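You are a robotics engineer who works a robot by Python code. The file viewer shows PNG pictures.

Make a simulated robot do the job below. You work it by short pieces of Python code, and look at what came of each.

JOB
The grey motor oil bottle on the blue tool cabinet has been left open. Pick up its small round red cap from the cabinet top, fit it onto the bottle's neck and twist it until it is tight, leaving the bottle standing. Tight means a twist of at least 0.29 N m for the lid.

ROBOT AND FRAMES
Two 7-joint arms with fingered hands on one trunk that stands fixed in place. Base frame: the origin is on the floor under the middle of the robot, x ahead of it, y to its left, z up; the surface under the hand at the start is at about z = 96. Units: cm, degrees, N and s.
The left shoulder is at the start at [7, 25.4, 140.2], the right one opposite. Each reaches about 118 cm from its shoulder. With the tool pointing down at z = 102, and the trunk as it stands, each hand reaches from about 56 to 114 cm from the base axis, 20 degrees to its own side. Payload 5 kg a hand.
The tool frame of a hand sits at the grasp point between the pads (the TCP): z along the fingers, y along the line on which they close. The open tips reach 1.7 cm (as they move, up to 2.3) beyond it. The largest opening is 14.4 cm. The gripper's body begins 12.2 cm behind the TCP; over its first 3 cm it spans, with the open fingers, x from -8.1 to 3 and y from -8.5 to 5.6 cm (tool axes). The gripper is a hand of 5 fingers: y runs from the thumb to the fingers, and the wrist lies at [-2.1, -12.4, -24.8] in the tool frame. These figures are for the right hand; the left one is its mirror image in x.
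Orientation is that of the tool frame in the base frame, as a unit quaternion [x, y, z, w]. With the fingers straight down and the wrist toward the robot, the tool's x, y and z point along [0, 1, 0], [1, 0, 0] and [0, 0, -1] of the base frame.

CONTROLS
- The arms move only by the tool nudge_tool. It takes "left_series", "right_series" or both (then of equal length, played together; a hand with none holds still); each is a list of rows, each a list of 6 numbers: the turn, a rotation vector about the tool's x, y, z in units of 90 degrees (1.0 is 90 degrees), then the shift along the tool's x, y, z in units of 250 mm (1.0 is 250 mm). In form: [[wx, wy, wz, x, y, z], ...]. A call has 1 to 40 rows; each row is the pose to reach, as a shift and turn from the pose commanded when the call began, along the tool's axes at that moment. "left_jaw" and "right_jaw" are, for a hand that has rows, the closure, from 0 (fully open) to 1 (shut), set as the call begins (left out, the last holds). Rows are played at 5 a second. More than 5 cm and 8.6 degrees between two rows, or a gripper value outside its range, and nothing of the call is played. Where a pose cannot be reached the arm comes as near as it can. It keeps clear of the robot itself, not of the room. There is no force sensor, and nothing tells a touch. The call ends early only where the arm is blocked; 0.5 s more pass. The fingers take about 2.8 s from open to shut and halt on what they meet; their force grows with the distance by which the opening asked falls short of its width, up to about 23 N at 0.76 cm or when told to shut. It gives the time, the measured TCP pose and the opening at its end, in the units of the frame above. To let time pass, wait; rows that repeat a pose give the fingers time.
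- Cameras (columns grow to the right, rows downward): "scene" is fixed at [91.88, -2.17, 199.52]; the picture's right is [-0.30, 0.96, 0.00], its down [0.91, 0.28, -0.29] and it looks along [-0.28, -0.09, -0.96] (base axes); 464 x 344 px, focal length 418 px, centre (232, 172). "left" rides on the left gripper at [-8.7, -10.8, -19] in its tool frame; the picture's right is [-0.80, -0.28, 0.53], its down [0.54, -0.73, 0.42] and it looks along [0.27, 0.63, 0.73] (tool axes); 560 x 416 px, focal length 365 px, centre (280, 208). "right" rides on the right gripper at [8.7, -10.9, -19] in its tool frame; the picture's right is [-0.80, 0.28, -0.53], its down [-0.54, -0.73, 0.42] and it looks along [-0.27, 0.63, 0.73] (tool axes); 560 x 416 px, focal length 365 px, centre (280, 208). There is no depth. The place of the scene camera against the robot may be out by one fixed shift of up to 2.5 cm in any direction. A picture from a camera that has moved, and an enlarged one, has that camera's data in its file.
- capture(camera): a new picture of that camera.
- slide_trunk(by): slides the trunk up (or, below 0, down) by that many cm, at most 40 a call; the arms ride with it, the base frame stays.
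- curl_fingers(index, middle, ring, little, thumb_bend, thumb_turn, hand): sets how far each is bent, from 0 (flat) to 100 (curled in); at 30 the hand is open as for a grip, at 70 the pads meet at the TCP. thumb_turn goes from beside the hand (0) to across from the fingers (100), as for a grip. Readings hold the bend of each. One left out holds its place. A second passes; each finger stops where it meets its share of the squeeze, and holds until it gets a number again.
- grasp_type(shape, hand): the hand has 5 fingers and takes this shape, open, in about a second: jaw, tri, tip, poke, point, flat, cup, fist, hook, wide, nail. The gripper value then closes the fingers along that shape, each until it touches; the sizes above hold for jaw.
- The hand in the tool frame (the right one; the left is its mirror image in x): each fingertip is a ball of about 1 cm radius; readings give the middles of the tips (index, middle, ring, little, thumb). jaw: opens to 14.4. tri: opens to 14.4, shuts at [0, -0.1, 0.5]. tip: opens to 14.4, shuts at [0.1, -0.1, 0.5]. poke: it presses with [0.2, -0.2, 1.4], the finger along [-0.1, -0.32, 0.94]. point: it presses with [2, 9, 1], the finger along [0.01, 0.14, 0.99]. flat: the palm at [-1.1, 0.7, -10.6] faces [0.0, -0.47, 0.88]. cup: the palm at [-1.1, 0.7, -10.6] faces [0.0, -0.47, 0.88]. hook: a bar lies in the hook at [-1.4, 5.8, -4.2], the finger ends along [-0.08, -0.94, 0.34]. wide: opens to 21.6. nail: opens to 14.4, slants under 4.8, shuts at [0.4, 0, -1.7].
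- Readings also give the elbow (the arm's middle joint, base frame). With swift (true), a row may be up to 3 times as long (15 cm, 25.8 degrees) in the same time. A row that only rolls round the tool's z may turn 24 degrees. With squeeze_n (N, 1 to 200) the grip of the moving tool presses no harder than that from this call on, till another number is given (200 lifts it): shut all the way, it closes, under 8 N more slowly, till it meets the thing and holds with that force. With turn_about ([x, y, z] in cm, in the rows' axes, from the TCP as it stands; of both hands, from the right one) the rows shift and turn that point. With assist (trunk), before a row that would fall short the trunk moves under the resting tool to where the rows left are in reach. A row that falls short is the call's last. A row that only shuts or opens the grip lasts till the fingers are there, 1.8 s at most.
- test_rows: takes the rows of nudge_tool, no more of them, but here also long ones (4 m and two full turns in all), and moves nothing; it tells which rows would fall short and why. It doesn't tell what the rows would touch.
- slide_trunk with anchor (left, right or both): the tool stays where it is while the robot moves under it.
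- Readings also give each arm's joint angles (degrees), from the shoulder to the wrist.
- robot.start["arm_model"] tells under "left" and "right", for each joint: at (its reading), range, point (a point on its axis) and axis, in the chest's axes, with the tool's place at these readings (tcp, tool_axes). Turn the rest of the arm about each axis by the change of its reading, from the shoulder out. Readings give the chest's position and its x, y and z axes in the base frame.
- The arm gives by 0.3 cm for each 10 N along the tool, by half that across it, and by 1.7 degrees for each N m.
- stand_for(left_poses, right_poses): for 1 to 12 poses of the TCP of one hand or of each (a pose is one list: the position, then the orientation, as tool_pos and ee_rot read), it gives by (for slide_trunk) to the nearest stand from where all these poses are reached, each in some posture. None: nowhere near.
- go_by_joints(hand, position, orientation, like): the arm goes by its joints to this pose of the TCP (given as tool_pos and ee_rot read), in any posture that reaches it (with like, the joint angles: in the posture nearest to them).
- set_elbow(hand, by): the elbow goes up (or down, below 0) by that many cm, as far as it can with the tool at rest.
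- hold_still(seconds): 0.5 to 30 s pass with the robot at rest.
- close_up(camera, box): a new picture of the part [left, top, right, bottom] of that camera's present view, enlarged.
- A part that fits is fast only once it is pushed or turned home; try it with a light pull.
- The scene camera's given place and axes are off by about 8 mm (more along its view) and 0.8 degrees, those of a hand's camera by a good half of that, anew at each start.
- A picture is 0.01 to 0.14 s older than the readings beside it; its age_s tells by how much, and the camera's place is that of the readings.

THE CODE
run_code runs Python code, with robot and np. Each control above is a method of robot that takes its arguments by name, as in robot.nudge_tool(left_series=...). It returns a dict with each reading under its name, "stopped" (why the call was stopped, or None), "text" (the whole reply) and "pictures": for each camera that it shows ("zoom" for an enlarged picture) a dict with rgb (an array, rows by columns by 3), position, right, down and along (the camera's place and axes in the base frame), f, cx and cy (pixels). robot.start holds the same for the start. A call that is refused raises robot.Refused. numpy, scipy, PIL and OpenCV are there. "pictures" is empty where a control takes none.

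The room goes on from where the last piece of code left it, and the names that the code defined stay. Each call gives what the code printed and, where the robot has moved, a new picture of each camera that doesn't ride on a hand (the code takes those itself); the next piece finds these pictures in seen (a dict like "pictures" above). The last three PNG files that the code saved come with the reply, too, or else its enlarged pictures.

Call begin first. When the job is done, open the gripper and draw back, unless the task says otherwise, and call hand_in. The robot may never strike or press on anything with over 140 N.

Request:
begin()

```text
The code runs in /workdir/runs/start0.
t: 0.0
left_tool_pos: [71.09, 20.14, 139.56]
left_ee_rot: [0.707, 0.707, 0.0, -0.001]
left_opening: 14.34
left_shape: jaw
left_bend: [30.0, 30.0, 30.0, 30.0, 30.0, 97.0]
left_fingertips: [[-0.9, 8.09, 0.55], [1.61, 8.17, 0.56], [3.95, 8.31, -0.03], [6.09, 8.03, -2.6], [-0.11, -8.3, 0.33]]
left_joint angles: [77.5, 35.7, -39.0, 111.6, 56.7, -115.7, 50.0]
left_elbow: [45.7, 51.08, 134.43]
right_tool_pos: [72.78, -40.93, 135.98]
right_ee_rot: [0.707, 0.708, -0.001, -0.001]
right_opening: 14.37
right_shape: jaw
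right_bend: [30.0, 30.0, 30.0, 30.0, 30.0, 97.0]
right_fingertips: [[0.87, 8.07, 0.51], [-1.61, 8.2, 0.54], [-3.96, 8.3, -0.06], [-6.02, 7.99, -2.62], [-0.09, -8.38, 0.34]]
right_joint angles: [75.5, 61.1, -43.3, 107.3, -111.7, 95.4, -144.6]
right_elbow: [31.43, -65.22, 136.49]
trunk travel left (down, up): [-50.0, 44.0]
chest position: [0.86, -0.08, 140.19]
chest axes: [[1.0, 0.0002, -0.0057], [-0.0002, 1.0, 0.001], [0.0057, -0.001, 1.0]]
at 0 s; pictures: scene
```

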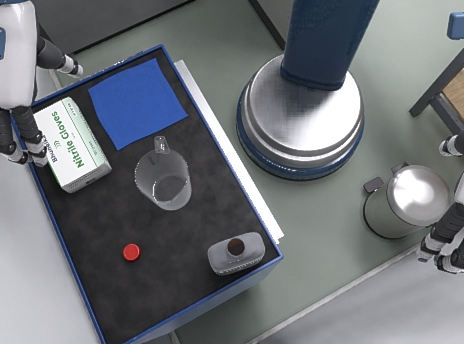

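```python
import numpy as np, json
from PIL import Image
s=robot.start
print(s.keys())
print(json.dumps(s['arm_model'],default=str))
for k,v in s['pictures'].items():
    print(k,{a:b for a,b in v.items() if a!='rgb'})
def save(p,name,scale=1):
    im=Image.fromarray(np.asarray(p['rgb']).astype(np.uint8))
    if scale!=1: im=im.resize((im.width*scale,im.height*scale),Image.LANCZOS)
    im.save(name)
r=robot.capture(camera='left'); save(r['pictures']['left'],'l.png'); print(r['text'])
r=robot.capture(camera='right'); save(r['pictures']['right'],'r.png'); print(r['text'])
r=robot.close_up(camera='scene',box=[0,30,300,344]); save(r['pictures']['zoom'],'z.png');print(r['text'])
```

```text
dict_keys(['stopped', 'text', 't', 'left_tool_pos', 'left_ee_rot', 'left_opening', 'left_shape', 'left_bend', 'left_fingertips', 'left_joint angles', 'left_elbow', 'right_tool_pos', 'right_ee_rot', 'right_opening', 'right_shape', 'right_bend', 'right_fingertips', 'right_joint angles', 'right_elbow', 'trunk travel left (down, up)', 'chest position', 'chest axes', 'pictures', 'arm_model'])
{"left": {"at": [77.48, 35.75, -39.01, 111.59, 56.66, -115.73, 49.99], "range": [[-66.0, 170.0], [-23.0, 147.0], [-147.0, 147.0], [2.0, 144.0], [-164.0, 164.0], [-115.0, 115.0], [-172.0, 172.0]], "point": [[6.19, 17.3, 0.06], [6.19, 25.51, 0.06], [17.33, 33.71, -2.36], [45.16, 51.04, -5.59], [51.13, 42.77, 4.37], [56.85, 22.52, 24.87], [60.21, 22.52, 20.51]], "axis": [[0.0, -1.0, 0.001], [0.2112, 0.0009, 0.9774], [-0.7933, -0.584, 0.172], [0.3108, -0.6313, -0.7105], [-0.1949, 0.6893, -0.6977], [-0.6064, -0.6438, -0.4667], [-0.6098, -0.0001, 0.7925]], "slides": [false, false, false, false, false, false, false], "tcp": [69.53, 20.38, 0.18], "tool_axes": [[-0.001, 1.0, -0.0007], [0.9999, 0.001, 0.0101], [0.0101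, -0.0007, -0.9999]]}, "right": {"at": [75.48, 61.08, -43.25, 107.32, -111.74, 95.37, -144.6], "range": [[-66.0, 170.0], [-23.0, 147.0], [-147.0, 147.0], [2.0, 144.0], [-164.0, 164.0], [-115.0, 115.0], [-172.0, 172.0]], "point": [[6.19, -17.03, 0.1], [6.19, -25.24, 0.1], [12.78, -37.53, -1.55], [30.81, -65.04, -3.44], [41.28, -59.65, 4.61], [58.49, -42.69, 21.31], [61.85, -42.69, 16.95]], "axis": [[0.0, -1.0, 0.001], [-0.2451, -0.0009, -0.9695], [0.4689, -0.8754, -0.1177], [-0.4501, -0.3515, 0.8209], [0.586, 0.5774, 0.5685], [-0.4591, 0.8147, -0.3542], [0.61, -0.0008, -0.7924]], "slides": [false, false, false, false, false, false, false], "tcp": [71.17, -40.58, -3.38], "tool_axes": [[-0.0001, 1.0, -0.0011], [0.9999, 0.0001, 0.0102], [0.0102, -0.0011, -0.9999]]}}
scene {'position': array([ 91.88,  -2.17, 199.52]), 'right': array([-0.296 ,  0.9552,  0.    ]), 'down': array([ 0.9141,  0.2832, -0.2903]), 'along': array([-0.2773, -0.0859, -0.9569]), 'f': 418.3, 'cx': 232.0, 'cy': 172.0, 'age_s': 0.088}
right {'position': array([ 61.99, -32.05, 154.87]), 'right': array([ 0.2856, -0.7962,  0.5334]), 'down': array([-0.7266, -0.5428, -0.4211]), 'along': array([ 0.6249, -0.2672, -0.7335]), 'f': 365.4, 'cx': 280.0, 'cy': 208.0, 'age_s': 0.043}
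left {'position': array([ 60.39,  11.17, 158.61]), 'right': array([-0.2834, -0.7968, -0.5337]), 'down': array([-0.7259,  0.5419, -0.4235]), 'along': array([ 0.6266,  0.2674, -0.732 ]), 'f': 365.4, 'cx': 280.0, 'cy': 208.0, 'age_s': 0.034}
taken
taken
1.10 times; it has an f, cx and cy of its own
at 0 s; pictures: l.png, r.png, z.png
```

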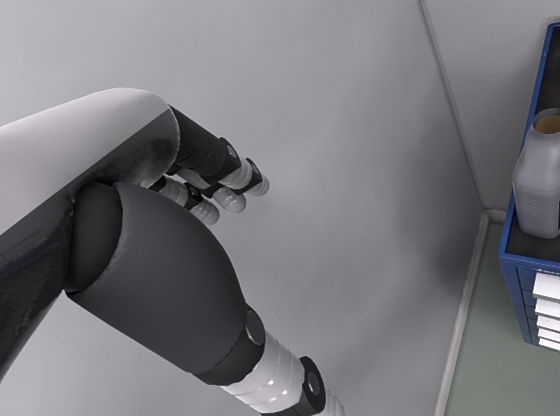

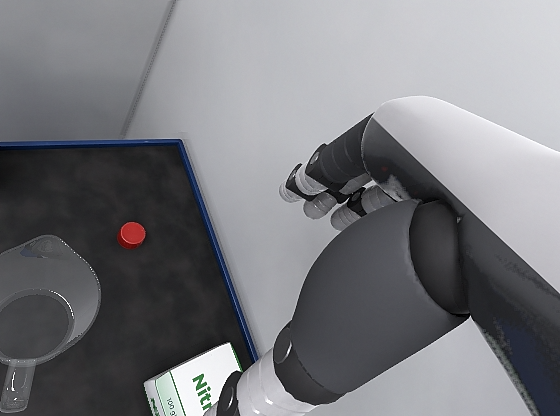

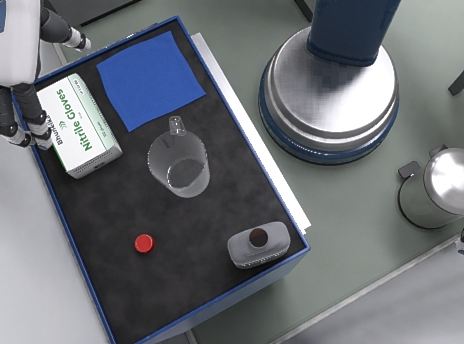

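```python
from scipy.spatial.transform import Rotation as Rot
def ray(p,u,v):
    d=p['along']+p['right']*(u-p['cx'])/p['f']+p['down']*(v-p['cy'])/p['f']
    return np.array(p['position']),d/np.linalg.norm(d)
def atz(p,u,v,z):
    o,d=ray(p,u,v); return o+d*(z-o[2])/d[2]
def tri(*rays):
    A=np.zeros((3,3));b=np.zeros(3)
    for o,d in rays:
        M=np.eye(3)-np.outer(d,d);A+=M;b+=M@o
    x=np.linalg.solve(A,b)
    return x,[float(np.linalg.norm(np.cross(x-o,d))) for o,d in rays]
def proj(p,X):
    d=np.array(X)-p['position']; z=d@p['along']
    return np.array([p['cx']+p['f']*(d@p['right'])/z,p['cy']+p['f']*(d@p['down'])/z])
def zoom(cam,box,name,scale=2):
    r=robot.close_up(camera=cam,box=box); p=r['pictures']['zoom']; save(p,name,scale); 
    print(name,p['rgb'].shape,{a:b for a,b in p.items() if a!='rgb'}); return p
zb=zoom('scene',[195,215,285,285],'zb.png')
zc=zoom('scene',[95,225,170,280],'zc.png')
zr=zoom('right',[85,200,180,270],'zr.png')
```

```text
zb.png (344, 464, 3) {'position': array([ 91.88,  -2.17, 199.52]), 'right': array([-0.296 ,  0.9552,  0.    ]), 'down': array([ 0.9141,  0.2832, -0.2903]), 'along': array([-0.2773, -0.0859, -0.9569]), 'f': 2055.6, 'cx': 192.7, 'cy': -211.3, 'age_s': 0.088}
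zc.png (344, 464, 3) {'position': array([ 91.88,  -2.17, 199.52]), 'right': array([-0.296 ,  0.9552,  0.    ]), 'down': array([ 0.9141,  0.2832, -0.2903]), 'along': array([-0.2773, -0.0859, -0.9569]), 'f': 2587.9, 'cx': 847.6, 'cy': -326.0, 'age_s': 0.088}
zr.png (416, 560, 3) {'position': array([ 61.99, -32.05, 154.87]), 'right': array([ 0.2856, -0.7962,  0.5334]), 'down': array([-0.7266, -0.5428, -0.4211]), 'along': array([ 0.6249, -0.2672, -0.7335]), 'f': 2153.7, 'cx': 1149.5, 'cy': 48.8, 'age_s': 0.043}
at 0 s; pictures: zb.png, zc.png, zr.png
```

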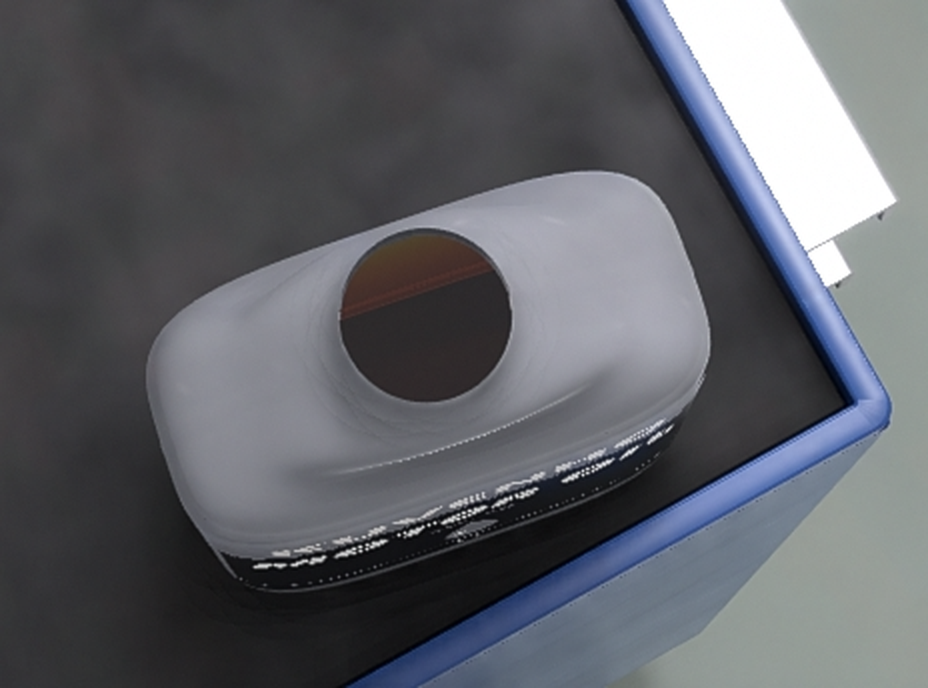

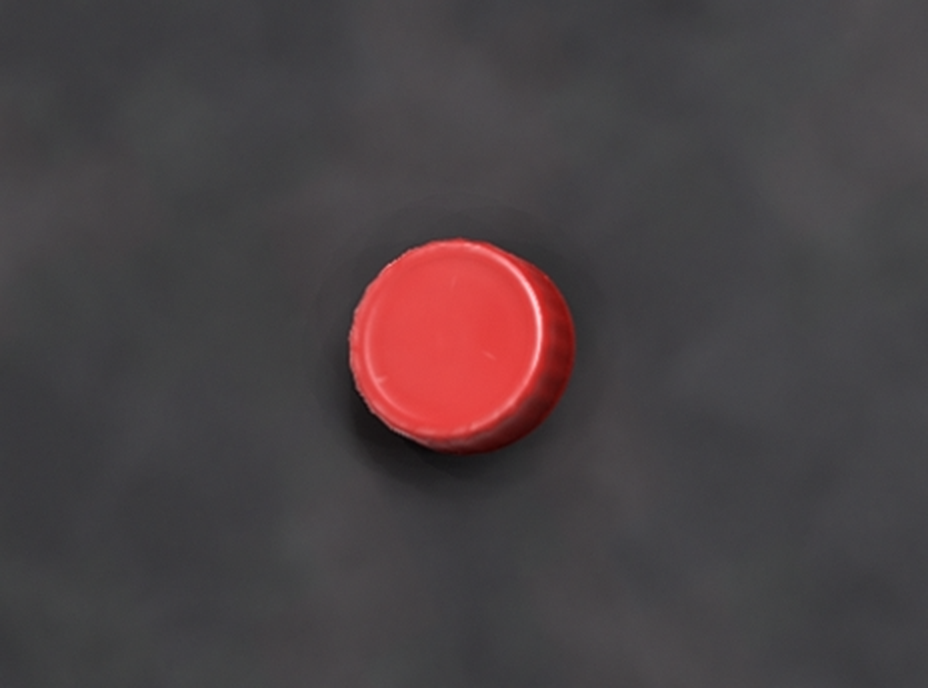

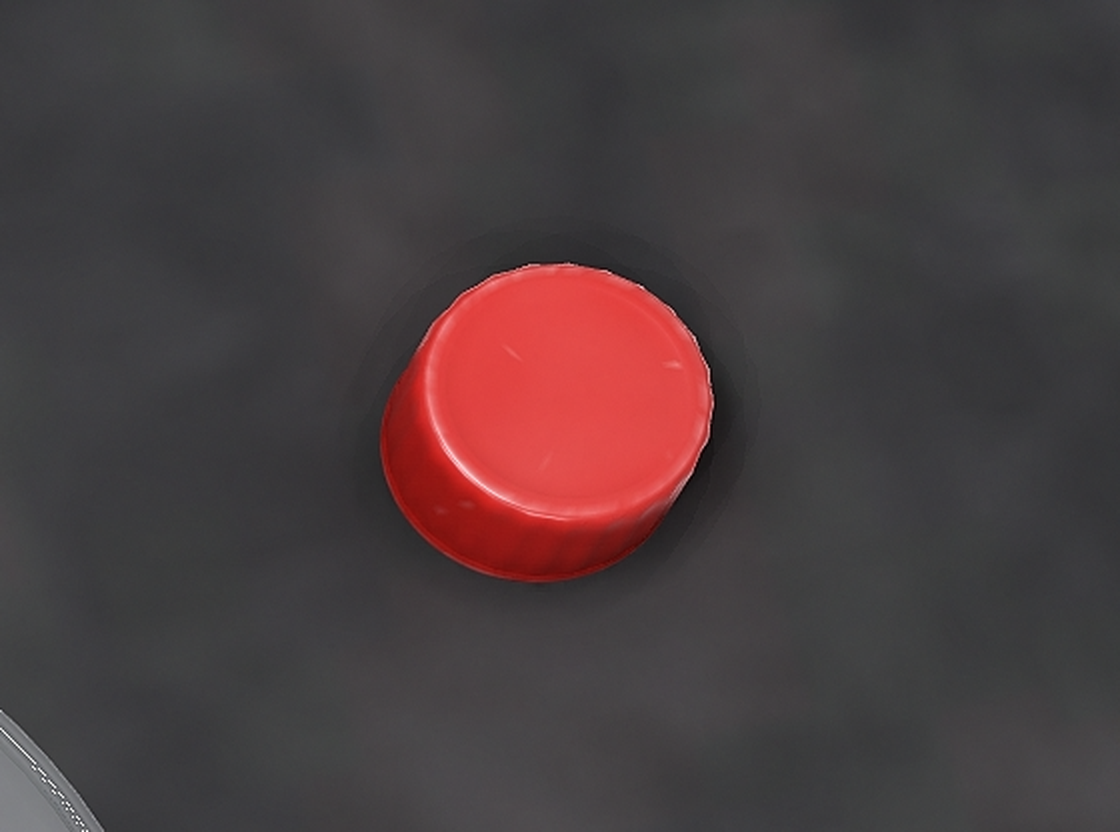

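```python
print(tri(ray(zc,224,170.5),ray(zr,282.5,196)))
zl=zoom('left',[440,90,560,260],'zl.png')
sc=robot.start['pictures']['scene']
for n,(u,v) in dict(c1=(163,45),c2=(283,258),c3=(105,344),c4=(32,104)).items(): print(n,atz(sc,u,v,96))
```

```text
(array([ 89.27198066, -30.08473674,  95.57337928]), [1.1481778114206866, 1.148177811420702])
zl.png (416, 560, 3) {'position': array([ 60.39,  11.17, 158.61]), 'right': array([-0.2834, -0.7968, -0.5337]), 'down': array([-0.7259,  0.5419, -0.4235]), 'along': array([ 0.6266,  0.2674, -0.732 ]), 'f': 894.1, 'cx': -125.2, 'cy': 288.8, 'age_s': 0.034}
c1 [ 31.58559822 -41.42611942  96.        ]
c2 [79.10472261  6.87100452 96.        ]
c3 [110.00453259 -27.12592606  96.        ]
c4 [ 59.51980033 -69.15453948  96.        ]
at 0 s; pictures: zl.png
```

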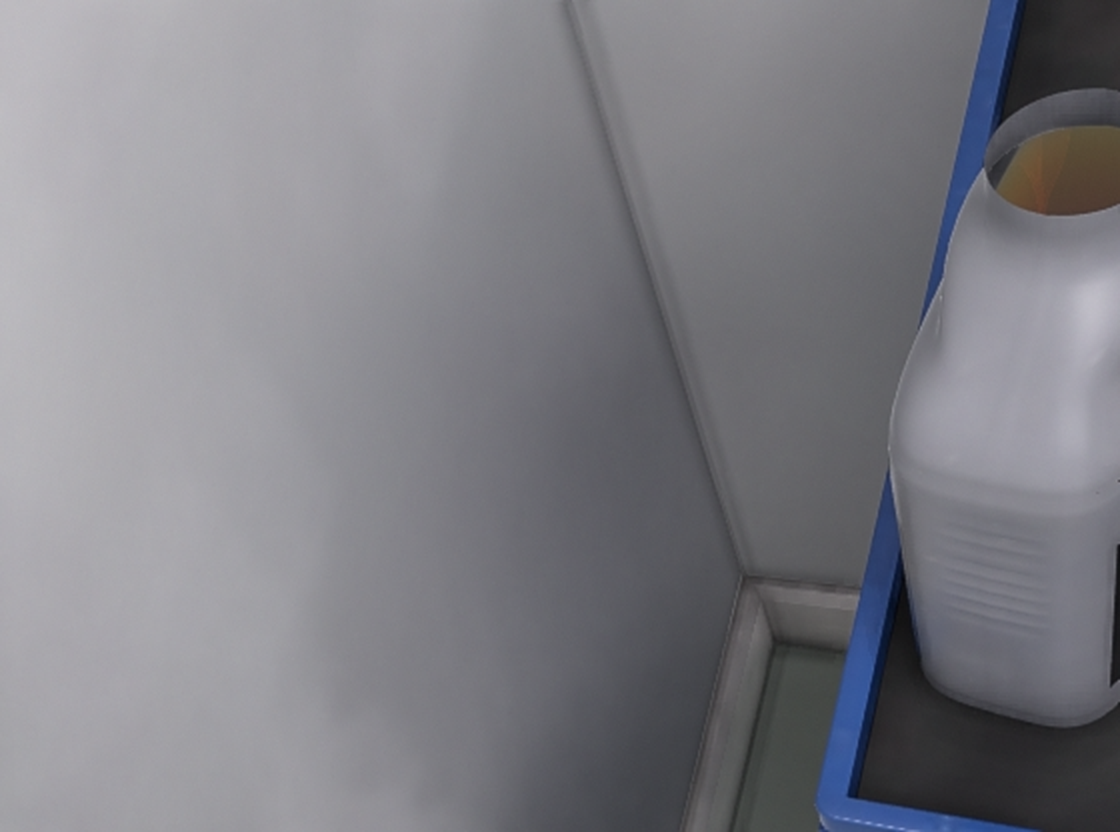

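```python
print(tri(ray(zb,213,157.5),ray(zl,1078/2,152/2)))
for n,(u,v) in dict(s1=(262,338),s2=(410,262),s3=(172,335)).items(): print(n,atz(sc,u,v,0),atz(sc,u,v,8))
print('corner',atz(zl,745/2,578/2,8),atz(zl,780/2,645/2,0))
print('cab corner',tri(ray(zl,820/2,810/2),ray(zb,885/2,415/2)))
pr=robot.capture(camera='right')['pictures']['right']
print('far corner',atz(pr,182,141,96),atz(pr,0,144,96),atz(pr,258,355,96))
for nm,(u,v) in dict(a=(150,370),b=(215,575),c=(705,370),d=(620,175)).items(): print(nm,atz(zb,u/2,v/2,108))
print('beaker',atz(sc,162,175,110),atz(sc,172,190,96), tri(ray(sc,172,191),ray(pr,30,325)))
```

```text
(array([ 82.41016817,  -4.82848883, 120.8079941 ]), [0.7682315743333276, 0.7682315743333228])
s1 [103.83266808  15.50817458   0.        ] [103.35341114  14.79934641   8.        ]
s2 [51.44540941 72.50133208  0.        ] [53.06668409 69.5072931   8.        ]
s3 [114.50868154 -23.15766928   0.        ] [113.6013567  -22.31614285   8.        ]
corner [128.97712412 -14.58830776   8.        ] [125.89897104 -14.57273615   0.        ]
cab corner (array([ 79.26643204,   5.16563154, 102.54019677]), [1.159364642847373, 1.1593646428473752])
far corner [112.18339058 -28.67188891  96.        ] [91.37397574 -7.91826159 96.        ] [ 81.8475435  -59.60364412  96.        ]
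a [ 84.27897228  -9.94026404 108.        ]
b [ 88.02966901  -7.22741948 108.        ]
c [ 80.66836999   1.71124713 108.        ]
d [ 77.10282933  -1.27478061 108.        ]
beaker [ 71.23023735 -24.92063487 110.        ] [ 71.00202983 -24.67305094  96.        ] (array([ 71.24754587, -26.05988325,  92.78505447]), [1.0062217989068598, 1.006221798906861])
at 0 s; pictures: none, as the robot has not moved
```

```python
import time
last=dict(robot.start)
cmd={h:(np.array(last[h+'_tool_pos'],float),Rot.from_quat(last[h+'_ee_rot'])) for h in ('left','right')}
def upd(r):
    for k,v in r.items():
        if k not in('pictures','text'): last[k]=v
    return r
def meas(h): return np.array(last[h+'_tool_pos'],float),Rot.from_quat(last[h+'_ee_rot'])
def Rdown(yaw):  # tool z down, tool y at yaw deg from base +x (ccw from above)
    a=np.radians(yaw); y=np.array([np.cos(a),np.sin(a),0]); z=np.array([0,0,-1.]); return Rot.from_matrix(np.c_[np.cross(y,z),y,z])
def Ryz(y,z):
    z=np.array(z,float);z/=np.linalg.norm(z);y=np.array(y,float);y-=z*(y@z);y/=np.linalg.norm(y);return Rot.from_matrix(np.c_[np.cross(y,z),y,z])
def row(h,p,R):
    p0,R0=cmd[h]
    return list(np.degrees((R0.inv()*R).as_rotvec())/90)+list(R0.inv().apply(np.array(p)-p0)/25)
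def path(h,p,R,step=3.0,astep=6.0,start=None):
    p0,R0=start or cmd[h]; p=np.array(p,float)
    rv=(R0.inv()*R).as_rotvec()
    n=max(1,int(np.ceil(max(np.linalg.norm(p-p0)/step,np.degrees(np.linalg.norm(rv))/astep))))
    return [(p0+(p-p0)*t,R0*Rot.from_rotvec(rv*t)) for t in np.arange(1,n+1)/n]
def report(h):
    p,R=meas(h); pc,Rc=cmd[h]
    print(h,'t',last['t'],'pos',p.round(2),'err',(p-pc).round(2),'roterr',np.degrees((R*Rc.inv()).as_rotvec()).round(2),'open',last[h+'_opening'],'q',last[h+'_joint angles'],'elb',last[h+'_elbow'])
def play(h,poses,quiet=False,**kw):
    r=None
    for i in range(0,len(poses),40):
        ch=poses[i:i+40]
        r=upd(robot.nudge_tool(**{h+'_series':[[float(x) for x in row(h,p,R)] for p,R in ch]},**kw))
        cmd[h]=(np.array(ch[-1][0],float),ch[-1][1])
        if r['stopped']:
            print('STOPPED',r['stopped']); report(h); cmd[h]=meas(h); return r
    if not quiet: report(h)
    return r
def goto(h,p,R=None,step=3.0,astep=6.0,**kw):
    return play(h,path(h,p,R if R is not None else cmd[h][1],step,astep),**kw)
def test(h,poses):
    r=robot.test_rows(**{h+'_series':[[float(x) for x in row(h,p,R)] for p,R in poses]}); print(r['text']); return r
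def cap(cam,name=None,scale=2):
    p=robot.capture(camera=cam)['pictures'][cam]
    if name: save(p,name,scale)
    return p
def pose(p,R): return [float(x) for x in list(p)+list(R.as_quat())]
B=np.array([82.4,-4.8,121.]);C=np.array([89.3,-30,96.])
RL=Ryz([0.8,0.6,0],[0.6,-0.8,0])
for yaw in range(-90,181,30):
    r=robot.stand_for(right_poses=[pose(B,Rdown(yaw))]); r2=robot.stand_for(right_poses=[pose(C,Rdown(yaw))]); print(yaw,r['text'],'|',r2['text'])
print(robot.stand_for(left_poses=[pose([82,-4.5,106],RL)])['text'])
```

```text
-90 by: 0.0 | by: -10.0
-60 by: 0.0 | by: -10.0
-30 by: 0.0 | by: -10.0
0 by: 0.0 | by: 0.0
30 by: 0.0 | by: -10.0
60 by: 0.0 | by: -10.0
90 by: 0.0 | by: None
120 by: 0.0 | by: None
150 by: None | by: None
180 by: None | by: None
by: 0.0
at 0 s; pictures: scene
```

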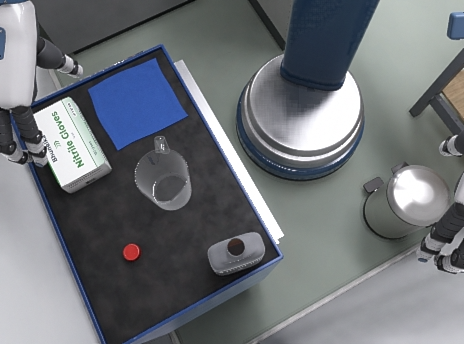

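```python
from scipy.optimize import least_squares
AM=robot.start['arm_model']
def fk(h,q,chest=None,allp=False):
    m=AM[h]; R=np.eye(3); t=np.zeros(3); pts=[]
    for i in range(7):
        a=np.array(m['axis'][i]);a/=np.linalg.norm(a);p=np.array(m['point'][i])
        pts.append(R@p+t)
        Ri=Rot.from_rotvec(a*np.radians(q[i]-m['at'][i])).as_matrix()
        t=R@(p-Ri@p)+t; R=R@Ri
    P=R@np.array(m['tcp'])+t; T=R@np.array(m['tool_axes']).T
    cp=np.array(last['chest position']) if chest is None else np.array(chest); CA=np.array(last['chest axes']).T
    if allp: return cp+CA@P,Rot.from_matrix(CA@T),[cp+CA@x for x in pts]
    return cp+CA@P,Rot.from_matrix(CA@T)
def ik(h,p,R,q0,chest=None,w=0.01):
    rg=np.array(AM[h]['range']); q0=np.clip(q0,rg[:,0]+2.1,rg[:,1]-2.1)
    def f(q):
        P,T=fk(h,q,chest); mid=(q-rg.mean(1))/((rg[:,1]-rg[:,0])/2)
        return np.r_[P-p,np.degrees((T*R.inv()).as_rotvec())*0.5,w*(q-q0)*0.2,0.15*mid**4]
    s=least_squares(f,q0,bounds=(rg[:,0]+2,rg[:,1]-2)); return s.x,np.linalg.norm(s.fun[:6])
for h in('left','right'):
    P,T=fk(h,last[h+'_joint angles']); print(P,T.as_quat())
for dz in (0,-10,10):
  ch=np.array(last['chest position'])+[0,0,dz]
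  print('dz',dz)
  q00,e=ik('right',B,Rdown(0),np.array(last['right_joint angles']),ch)
  for rng in (range(0,-121,-20),range(20,141,20)):
    q=q00
    for yaw in rng:
        q,e=ik('right',B,Rdown(yaw),q,ch); print(yaw,q.round(0),round(e,2),fk('right',q,ch,True)[2][3].round(0))
```

```text
[ 70.37353699  20.23695914 140.02473646] [0.70722372 0.70698566 0.00151332 0.00189292]
[ 71.99969381 -40.66411518 136.33324072] [0.7071094  0.70710241 0.00101251 0.00120334]
dz 0
0 [  89.   29.  -82.   95. -124.   82. -113.] 0.0 [ 50. -45. 140.]
-20 [  97.   24.  -93.   93. -120.   89.  -91.] 0.0 [ 51. -41. 146.]
-40 [ 105.   18. -103.   87. -111.   94.  -72.] 0.0 [ 51. -36. 151.]
-60 [ 109.   11. -112.   79.  -99.   97.  -57.] 0.0 [ 51. -31. 154.]
-80 [ 111.    4. -118.   69.  -86.  102.  -44.] 0.0 [ 51. -26. 155.]
-100 [ 110.   -1. -123.   57.  -74.  107.  -33.] 0.0 [ 52. -21. 154.]
-120 [ 108.   -6. -128.   44.  -62.  113.  -22.] 0.0 [ 52. -18. 152.]
20 [  86.   32.  -78.   95. -117.   73. -136.] 0.0 [ 49. -47. 138.]
40 [  89.   34.  -81.   91. -102.   63. -161.] 0.0 [ 48. -48. 140.]
60 [ 103.   34. -103.   94.  -90.   46. -170.] 5.43 [ 47. -49. 149.]
80 [ 123.   28. -133.  103.  -90.   18. -170.] 12.84 [ 44. -45. 161.]
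100 [ 116.   16. -145.   65. -162.  -60. -104.] 8.64 [ 49. -36. 158.]
120 [ 108.    9. -145.   44. -162.  -86. -112.] 10.11 [ 52. -30. 152.]
140 [  95.   -2. -145.   10. -162. -113. -118.] 11.67 [ 54. -22. 141.]
dz -10
0 [  98.   28.  -81.   92. -116.   86. -116.] 0.0 [ 50. -44. 137.]
-20 [ 106.   23.  -93.   90. -112.   90.  -95.] 0.0 [ 50. -41. 143.]
-40 [ 114.   17. -104.   84. -103.   95.  -77.] 0.0 [ 49. -36. 148.]
-60 [ 118.   10. -113.   76.  -91.   99.  -62.] 0.0 [ 49. -30. 151.]
-80 [ 119.    3. -120.   65.  -79.  104.  -50.] 0.0 [ 49. -24. 151.]
-100 [ 117.   -3. -126.   53.  -68.  111.  -39.] 0.0 [ 49. -20. 150.]
-120 [ 118.  -11. -145.   40.  -44.  113.  -31.] 0.42 [ 49. -14. 149.]
20 [  94.   31.  -76.   92. -110.   78. -139.] 0.0 [ 49. -46. 134.]
40 [  94.   32.  -77.   88.  -97.   70. -163.] 0.0 [ 48. -47. 134.]
60 [ 101.   34.  -88.   92.  -90.   60. -170.] 6.18 [ 47. -49. 138.]
80 [ 114.   35. -106.  101.  -90.   43. -170.] 14.41 [ 44. -49. 146.]
100 [ 121.   14. -145.   59. -162.  -71.  -97.] 8.43 [ 48. -34. 151.]
120 [ 100.   -3. -145.    4. -162. -113.  -99.] 8.54 [ 54. -21. 135.]
140 [ 105.   -1. -145.   18. -162. -113. -114.] 10.15 [ 53. -23. 139.]
dz 10
0 [  81.   29.  -84.   96. -132.   78. -111.] 0.0 [ 49. -45. 144.]
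-20 [  89.   24.  -94.   93. -128.   86.  -88.] 0.0 [ 51. -41. 149.]
-40 [  95.   18. -103.   87. -119.   92.  -69.] 0.0 [ 52. -37. 154.]
-60 [ 100.   11. -110.   79. -107.   96.  -53.] 0.0 [ 53. -31. 157.]
-80 [ 101.    5. -116.   69.  -94.  100.  -40.] 0.0 [ 53. -26. 158.]
-100 [ 101.   -0. -120.   57.  -82.  105.  -29.] 0.0 [ 53. -22. 157.]
-120 [  99.   -4. -122.   44.  -71.  110.  -19.] 0.0 [ 53. -19. 155.]
20 [  80.   32.  -81.   95. -124.   67. -134.] 0.0 [ 48. -47. 143.]
40 [  84.   34.  -87.   91. -107.   55. -159.] 0.0 [ 48. -49. 146.]
60 [ 104.   31. -117.   93.  -90.   32. -170.] 4.67 [ 48. -47. 159.]
80 [ 121.   20. -145.  100.  -92.    4. -170.] 11.07 [ 47. -40. 170.]
100 [ 110.   17. -145.   68. -162.  -52. -111.] 8.37 [ 51. -37. 163.]
120 [ 103.   11. -145.   49. -162.  -75. -119.] 10.74 [ 53. -32. 158.]
140 [  86.   -2. -145.    4. -162. -112. -123.] 12.94 [ 53. -21. 144.]
at 0 s; pictures: none, as the robot has not moved
```

```python
views=[]
def view(h,name,scale=2):
    p=cap(h,name,scale); v=dict(p=p,pose=meas(h),h=h,name=name); views.append(v); return v
v0=view('right','v0.png')
goto('right',[74,-27,134],Rdown(0)); v1=view('right','v1.png')
goto('right',[76,-16,134],Rdown(0)); v2=view('right','v2.png')
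```

```text
right t 2.2 pos [ 73.92 -26.74 133.96] err [-0.08  0.26 -0.04] roterr [0.08 0.08 0.08] open 14.37 q [78.3, 48.7, -49.2, 111.0, -118.2, 100.2, -131.6] elb [39.79, -58.68, 135.64]
right t 4.1 pos [ 75.86 -15.79 133.94] err [-0.14  0.21 -0.06] roterr [ 0.08 -0.08 -0.16] open 14.37 q [81.4, 37.0, -54.4, 107.6, -123.1, 102.9, -124.6] elb [46.07, -51.06, 136.94]
at 4 s; pictures: scene, v0.png, v1.png, v2.png
```

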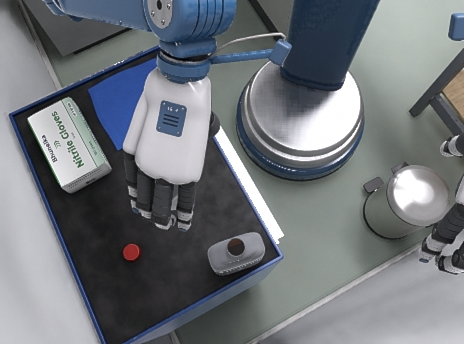

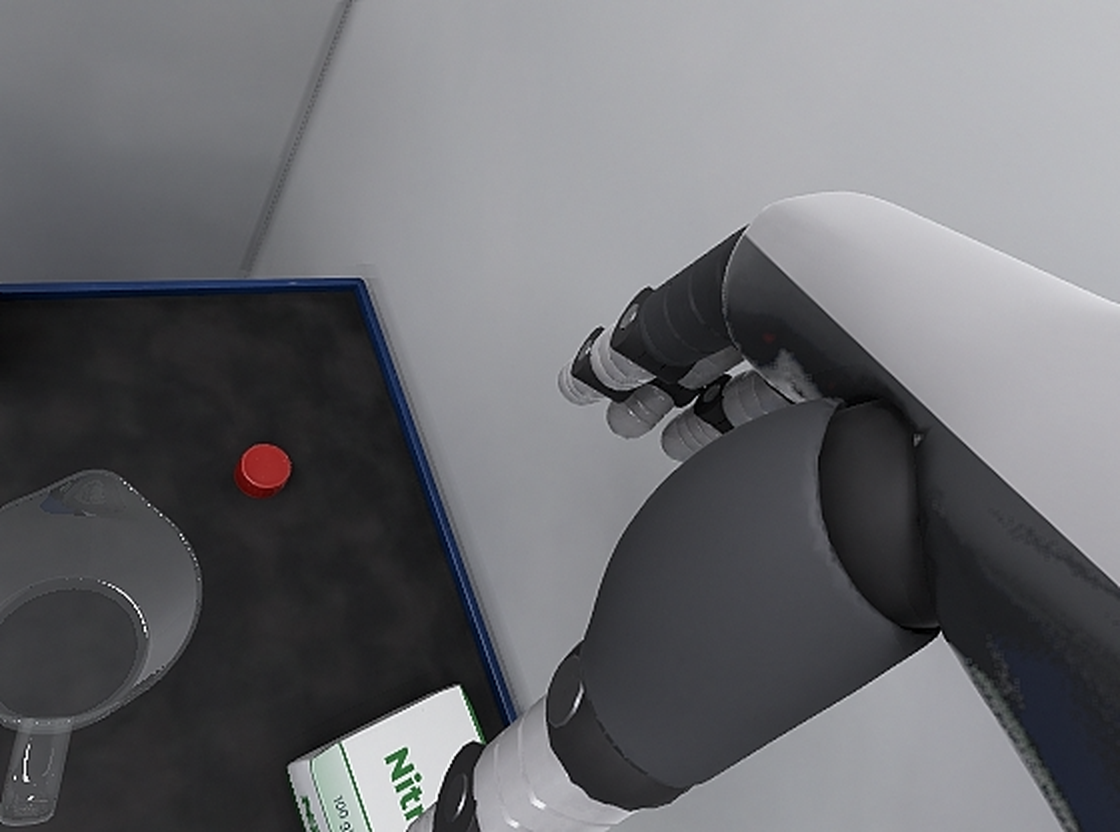

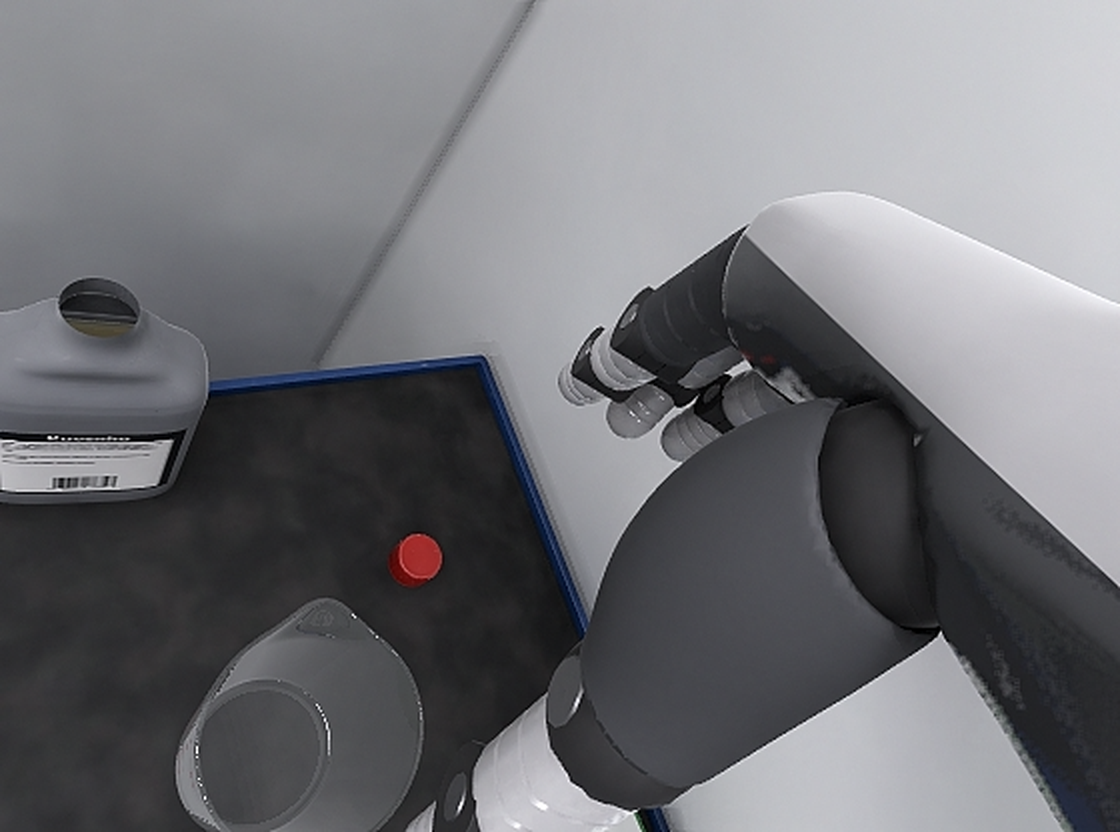

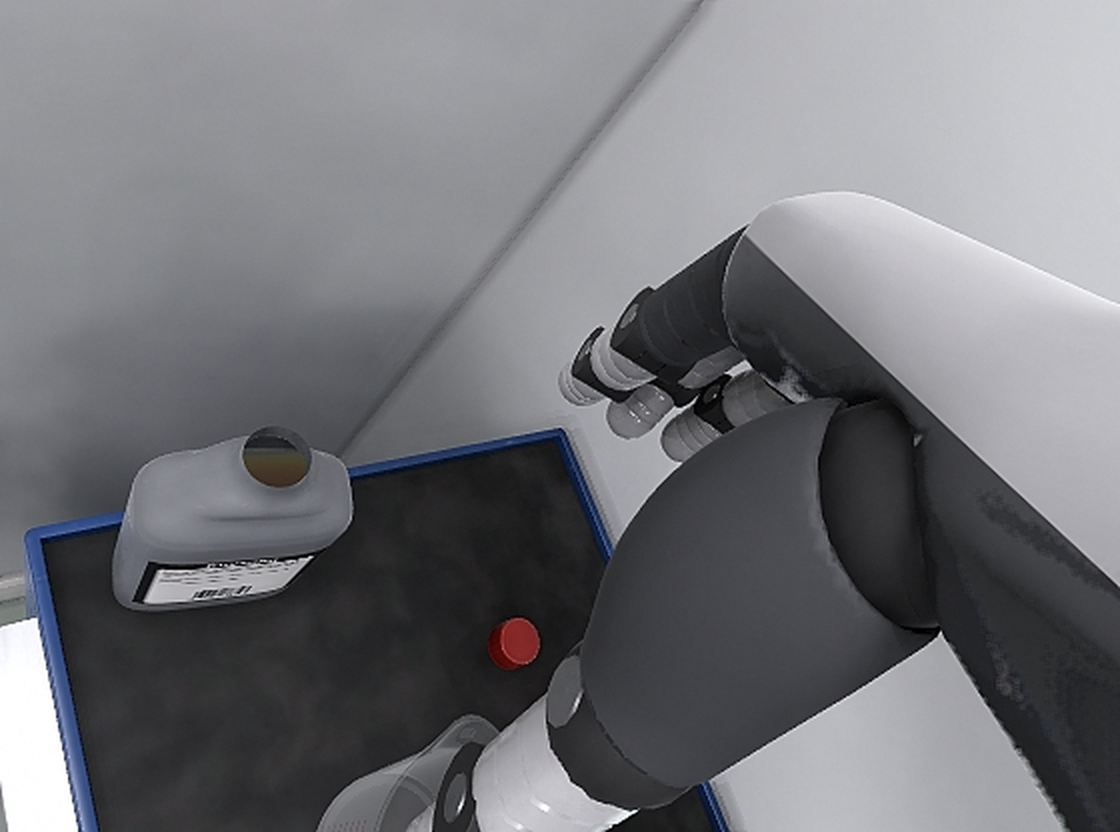

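```python
def T3(*obs): 
    x,e=tri(*[ray(v['p'],u/2,w/2) for v,u,w in obs]); return x.round(2),np.round(e,2)
print('cap',T3((v0,265,467),(v1,419,556),(v2,518,640)))
print('neck',T3((v1,99,307),(v2,277,457)))
print('spout',T3((v0,96,470),(v1,325,598),(v2,472,715)))
print('far corner in',T3((v0,354,293),(v1,476,365),(v2,556,438)))
print('far corner out',T3((v0,363,279),(v1,485,355),(v2,564,428)))
print('wall corner', T3((v0,243,275),(v1,316,360),(v2,340,457)))
for v,a,b in ((v0,(243,275),(350,0)),(v1,(316,360),(535,0)),(v2,(340,457),(707,0))):
    o,d1=ray(v['p'],a[0]/2,a[1]/2);o,d2=ray(v['p'],b[0]/2,b[1]/2); print(o,d1[:2]/np.linalg.norm(d1[:2]),d2[:2]/np.linalg.norm(d2[:2]))
z2n=zoom('right',[40,190,200,320],'z2n.png')
r=robot.hold_still(seconds=0.5);upd(r);report('right')
```

```text
cap (array([ 89.14, -31.08,  97.3 ]), array([0.12, 0.08, 0.05]))
neck (array([ 82.86,  -6.53, 116.88]), array([0.03, 0.03]))
spout (array([ 77.81, -24.06, 110.52]), array([0.14, 0.06, 0.1 ]))
far corner in (array([111.34, -28.4 ,  95.27]), array([0.37, 0.25, 0.2 ]))
far corner out (array([112.15, -28.42,  96.57]), array([0.16, 0.11, 0.07]))
wall corner (array([110.25, -14.48,  80.9 ]), array([5.18, 0.71, 5.82]))
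[ 61.99 -32.05 154.87] [0.96164478 0.27429785] [0.96223622 0.27221582]
[ 63.   -17.91 153.01] [0.99755483 0.06988821] [0.99772767 0.06737574]
[ 64.94  -6.89 152.86] [ 0.99317953 -0.11659513] [ 0.99400402 -0.10934355]
z2n.png (416, 560, 3) {'position': array([ 64.94,  -6.89, 152.86]), 'right': array([ 0.2814, -0.7969,  0.5345]), 'down': array([-0.7258, -0.5412, -0.4247]), 'along': array([ 0.6277, -0.2685, -0.7307]), 'f': 1169.1, 'cx': 792.0, 'cy': 57.6, 'age_s': 0.026}
right t 4.6 pos [ 75.86 -15.83 133.93] err [-0.14  0.17 -0.07] roterr [ 0.08  0.08 -0.16] open 14.37 q [81.4, 37.0, -54.4, 107.6, -123.1, 102.9, -124.6] elb [46.07, -51.06, 136.94]
at 5 s; pictures: scene, z2n.png
```

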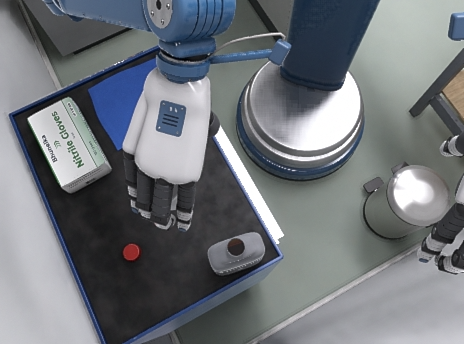

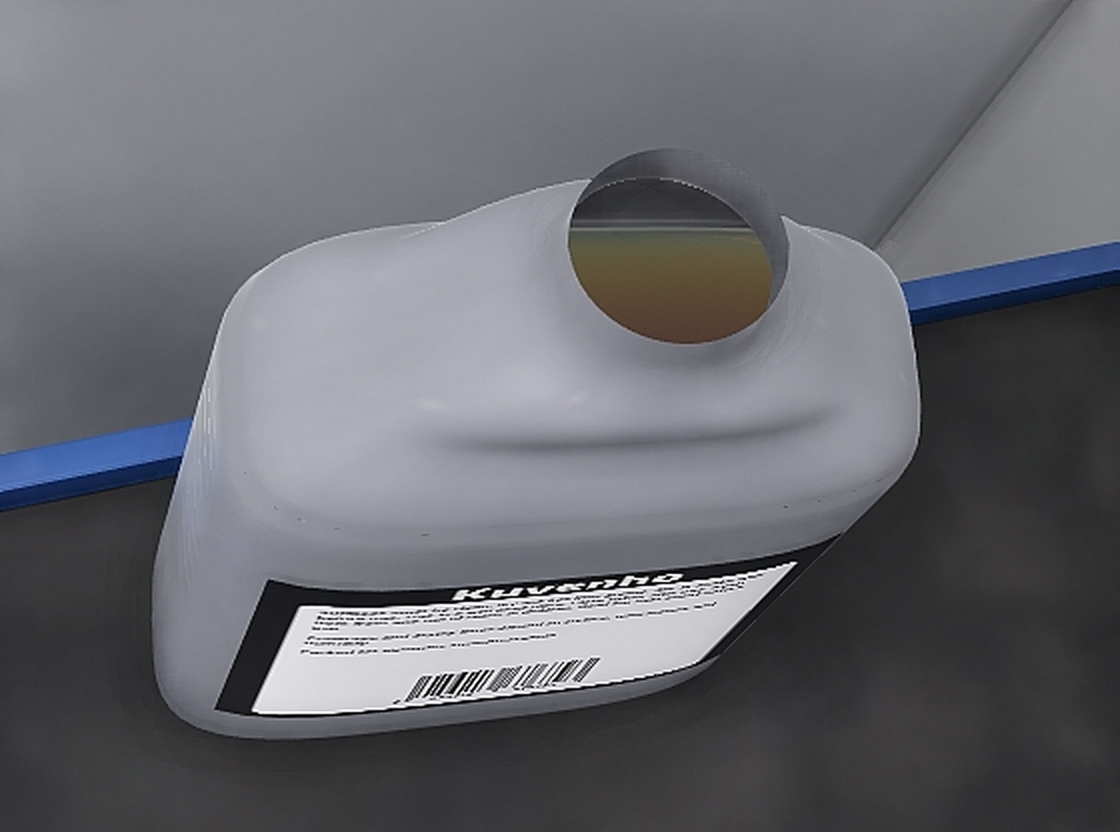

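```python
for z in (97,100): 
    a=atz(z2n,215/2,708/2,z);b=atz(z2n,718/2,655/2,z);d=b-a;print(a,b,np.degrees(np.arctan2(d[1],d[0])))
for z in (108,110): 
    a=atz(z2n,268/2,580/2,z);b=atz(z2n,838/2,535/2,z);d=b-a;print(a,b,np.degrees(np.arctan2(d[1],d[0])))
goto('left',[60,24,137],cmd['left'][1])
B=np.array([82.9,-6.5,116.9]);C=np.array([89.1,-31.1,97.3])
def still(t=0.6): return upd(robot.hold_still(seconds=t))
def zview(h,X,name,half=45,scale=2):
    p=cap(h); u,v=proj(p,X); 
    box=[int(max(0,u-half*1.346)),int(max(0,v-half)),int(min(p['rgb'].shape[1],u+half*1.346)),int(min(p['rgb'].shape[0],v+half))]
    z=robot.close_up(camera=h,box=box)['pictures']['zoom']
    if name: save(z,name,scale)
    d=dict(p=z,full=p,pose=meas(h) if h!='scene' else None,h=h,name=name); return d
NV=[];CV=[]
NV.append(zview('right',B,None));CV.append(zview('right',C,None,35))
goto('right',[81,-10,126],Rdown(30));still();v3=view('right','v3.png');NV.append(zview('right',B,None))
goto('right',[81,-8,126],Rdown(-15));still();v4=view('right','v4.png');NV.append(zview('right',B,None))
goto('right',[81,-7,126],Rdown(-60));still();v5=view('right','v5.png');NV.append(zview('right',B,None))
```

```text
[78.47325883 -3.93669869 97.        ] [ 84.30439503 -12.2378633   97.        ] -54.913955008677235
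[ 77.74644579  -4.09530779 100.        ] [ 83.26441678 -11.9506526  100.        ] -54.91395500867725
[ 78.00629862  -3.97826402 108.        ] [ 83.64660136 -12.0033039  108.        ] -54.898995183289806
[ 77.4237619   -4.10807838 110.        ] [ 82.81260219 -11.77533672 110.        ] -54.89899518328985
left t 6.8 pos [ 59.84  23.99 137.09] err [-0.16 -0.01  0.09] roterr [0. 0. 0.] open 14.35 q [84.0, 54.6, -49.8, 129.4, 73.0, -106.7, 63.7] elb [36.36, 61.72, 140.23]
right t 8.4 pos [ 80.86  -9.8  126.01] err [-0.14  0.2   0.01] roterr [-0.41 -0.03 -0.  ] open 14.36 q [75.2, 33.8, -56.1, 97.8, -116.7, 83.2, -155.1] elb [46.5, -49.21, 132.7]
right t 11.1 pos [ 80.87  -7.54 125.98] err [-0.13  0.46 -0.02] roterr [-0.02 -0.16  0.05] open 14.36 q [81.0, 26.6, -66.1, 98.9, -133.7, 102.9, -106.9] elb [50.16, -43.27, 136.28]
right t 14.1 pos [ 80.99  -6.65 126.09] err [-0.01  0.35  0.09] roterr [ 0.03 -0.11 -0.09] open 14.36 q [101.2, 17.0, -93.7, 84.5, -110.7, 111.7, -58.9] elb [51.91, -35.49, 149.79]
at 15 s; pictures: scene, v3.png, v4.png, v5.png
```

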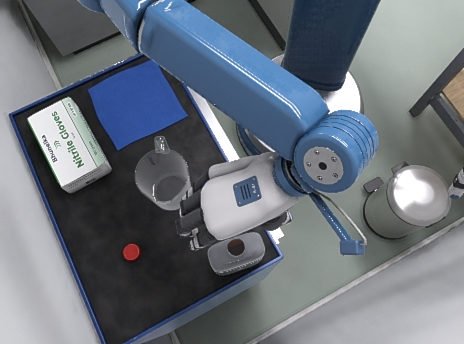

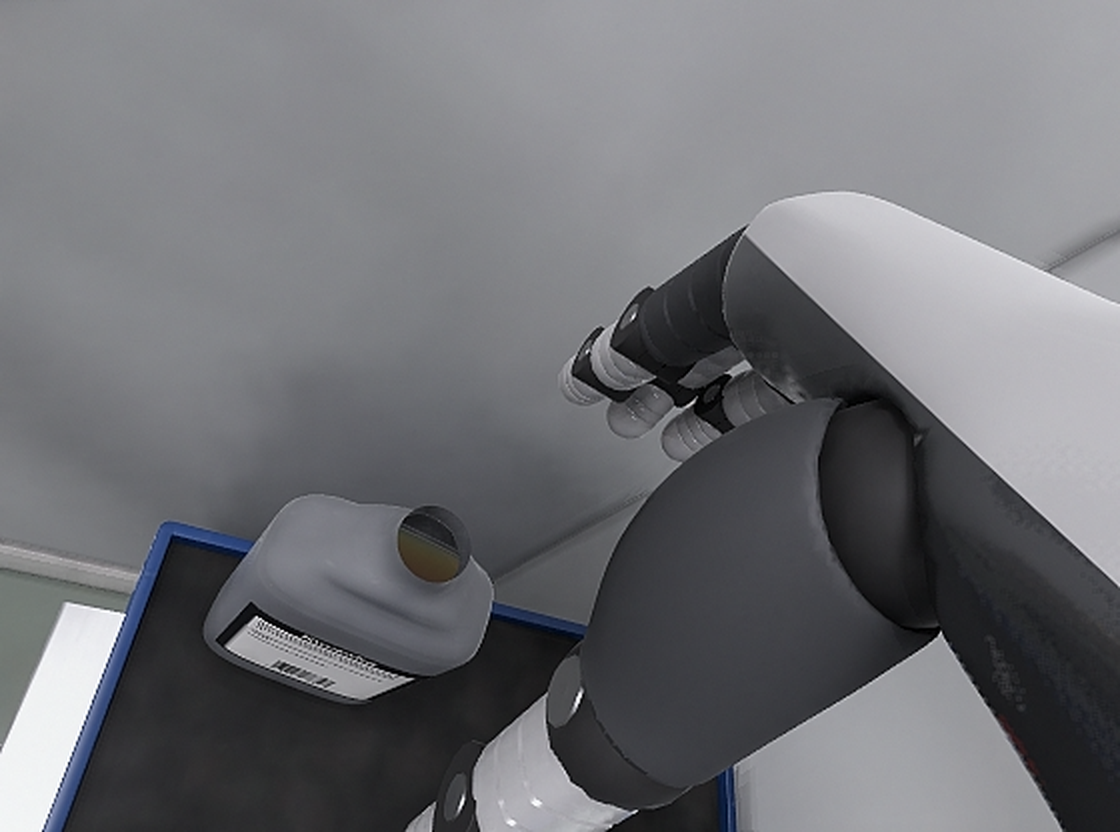

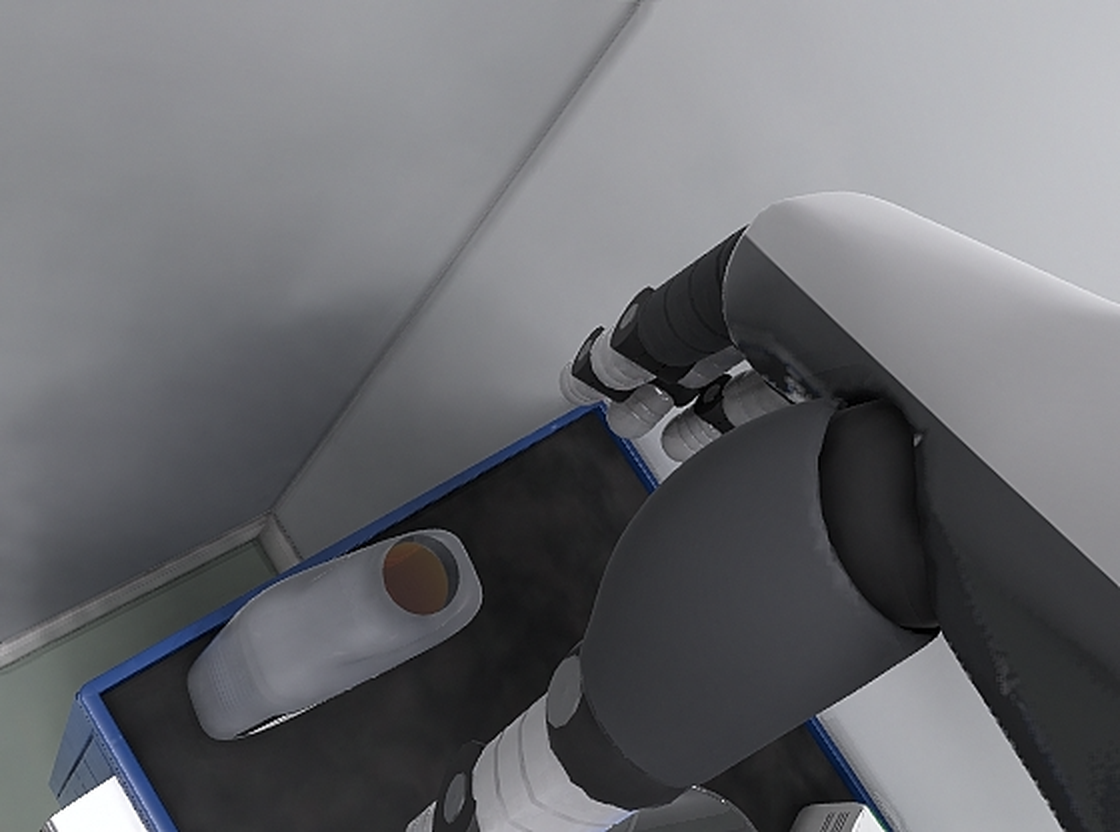

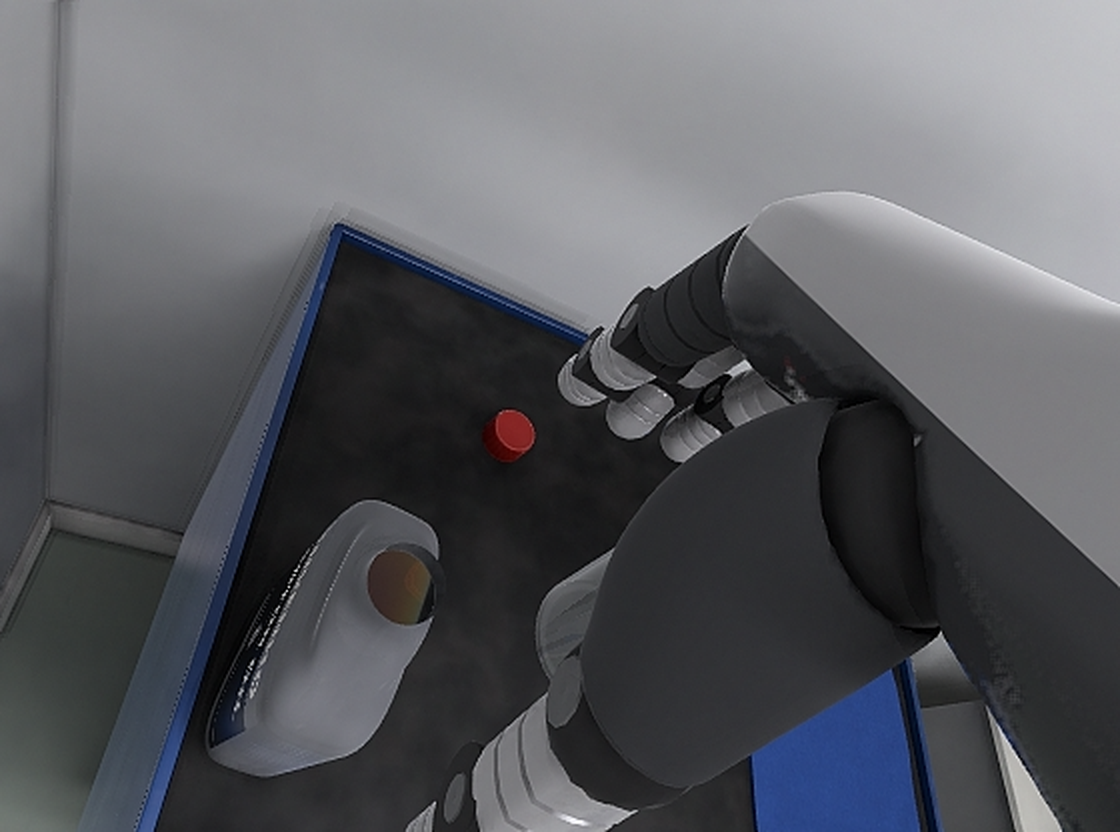

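```python
CV.append(zview('right',C,None,35))
from PIL import ImageDraw
def circ(c,r,n=72,R=None):
    a=np.linspace(0,2*np.pi,n,endpoint=False); pts=np.c_[r*np.cos(a),r*np.sin(a),0*a]
    if R is not None: pts=R.apply(pts)
    return np.array(c)+pts
def overlay(p,curves,scale=2,col=(0,255,0)):
    im=Image.fromarray(np.asarray(p['rgb']).astype(np.uint8)); im=im.resize((im.width*scale,im.height*scale),Image.LANCZOS); d=ImageDraw.Draw(im)
    for cv in curves:
        for X in cv:
            u,v=proj(p,X)*scale; d.ellipse([u-1,v-1,u+1,v+1],fill=col)
    return im
def mosaic(ims,name,cols=2):
    w=max(i.width for i in ims);h=max(i.height for i in ims); rows=(len(ims)+cols-1)//cols
    M=Image.new('RGB',(w*cols,h*rows))
    for k,i in enumerate(ims): M.paste(i,((k%cols)*w,(k//cols)*h))
    M.save(name)
mosaic([overlay(v['p'],[],1) for v in NV],'m.png')
mosaic([overlay(v['p'],[],1) for v in CV],'m2.png')
```

```text
at 15 s; pictures: m.png, m2.png
```

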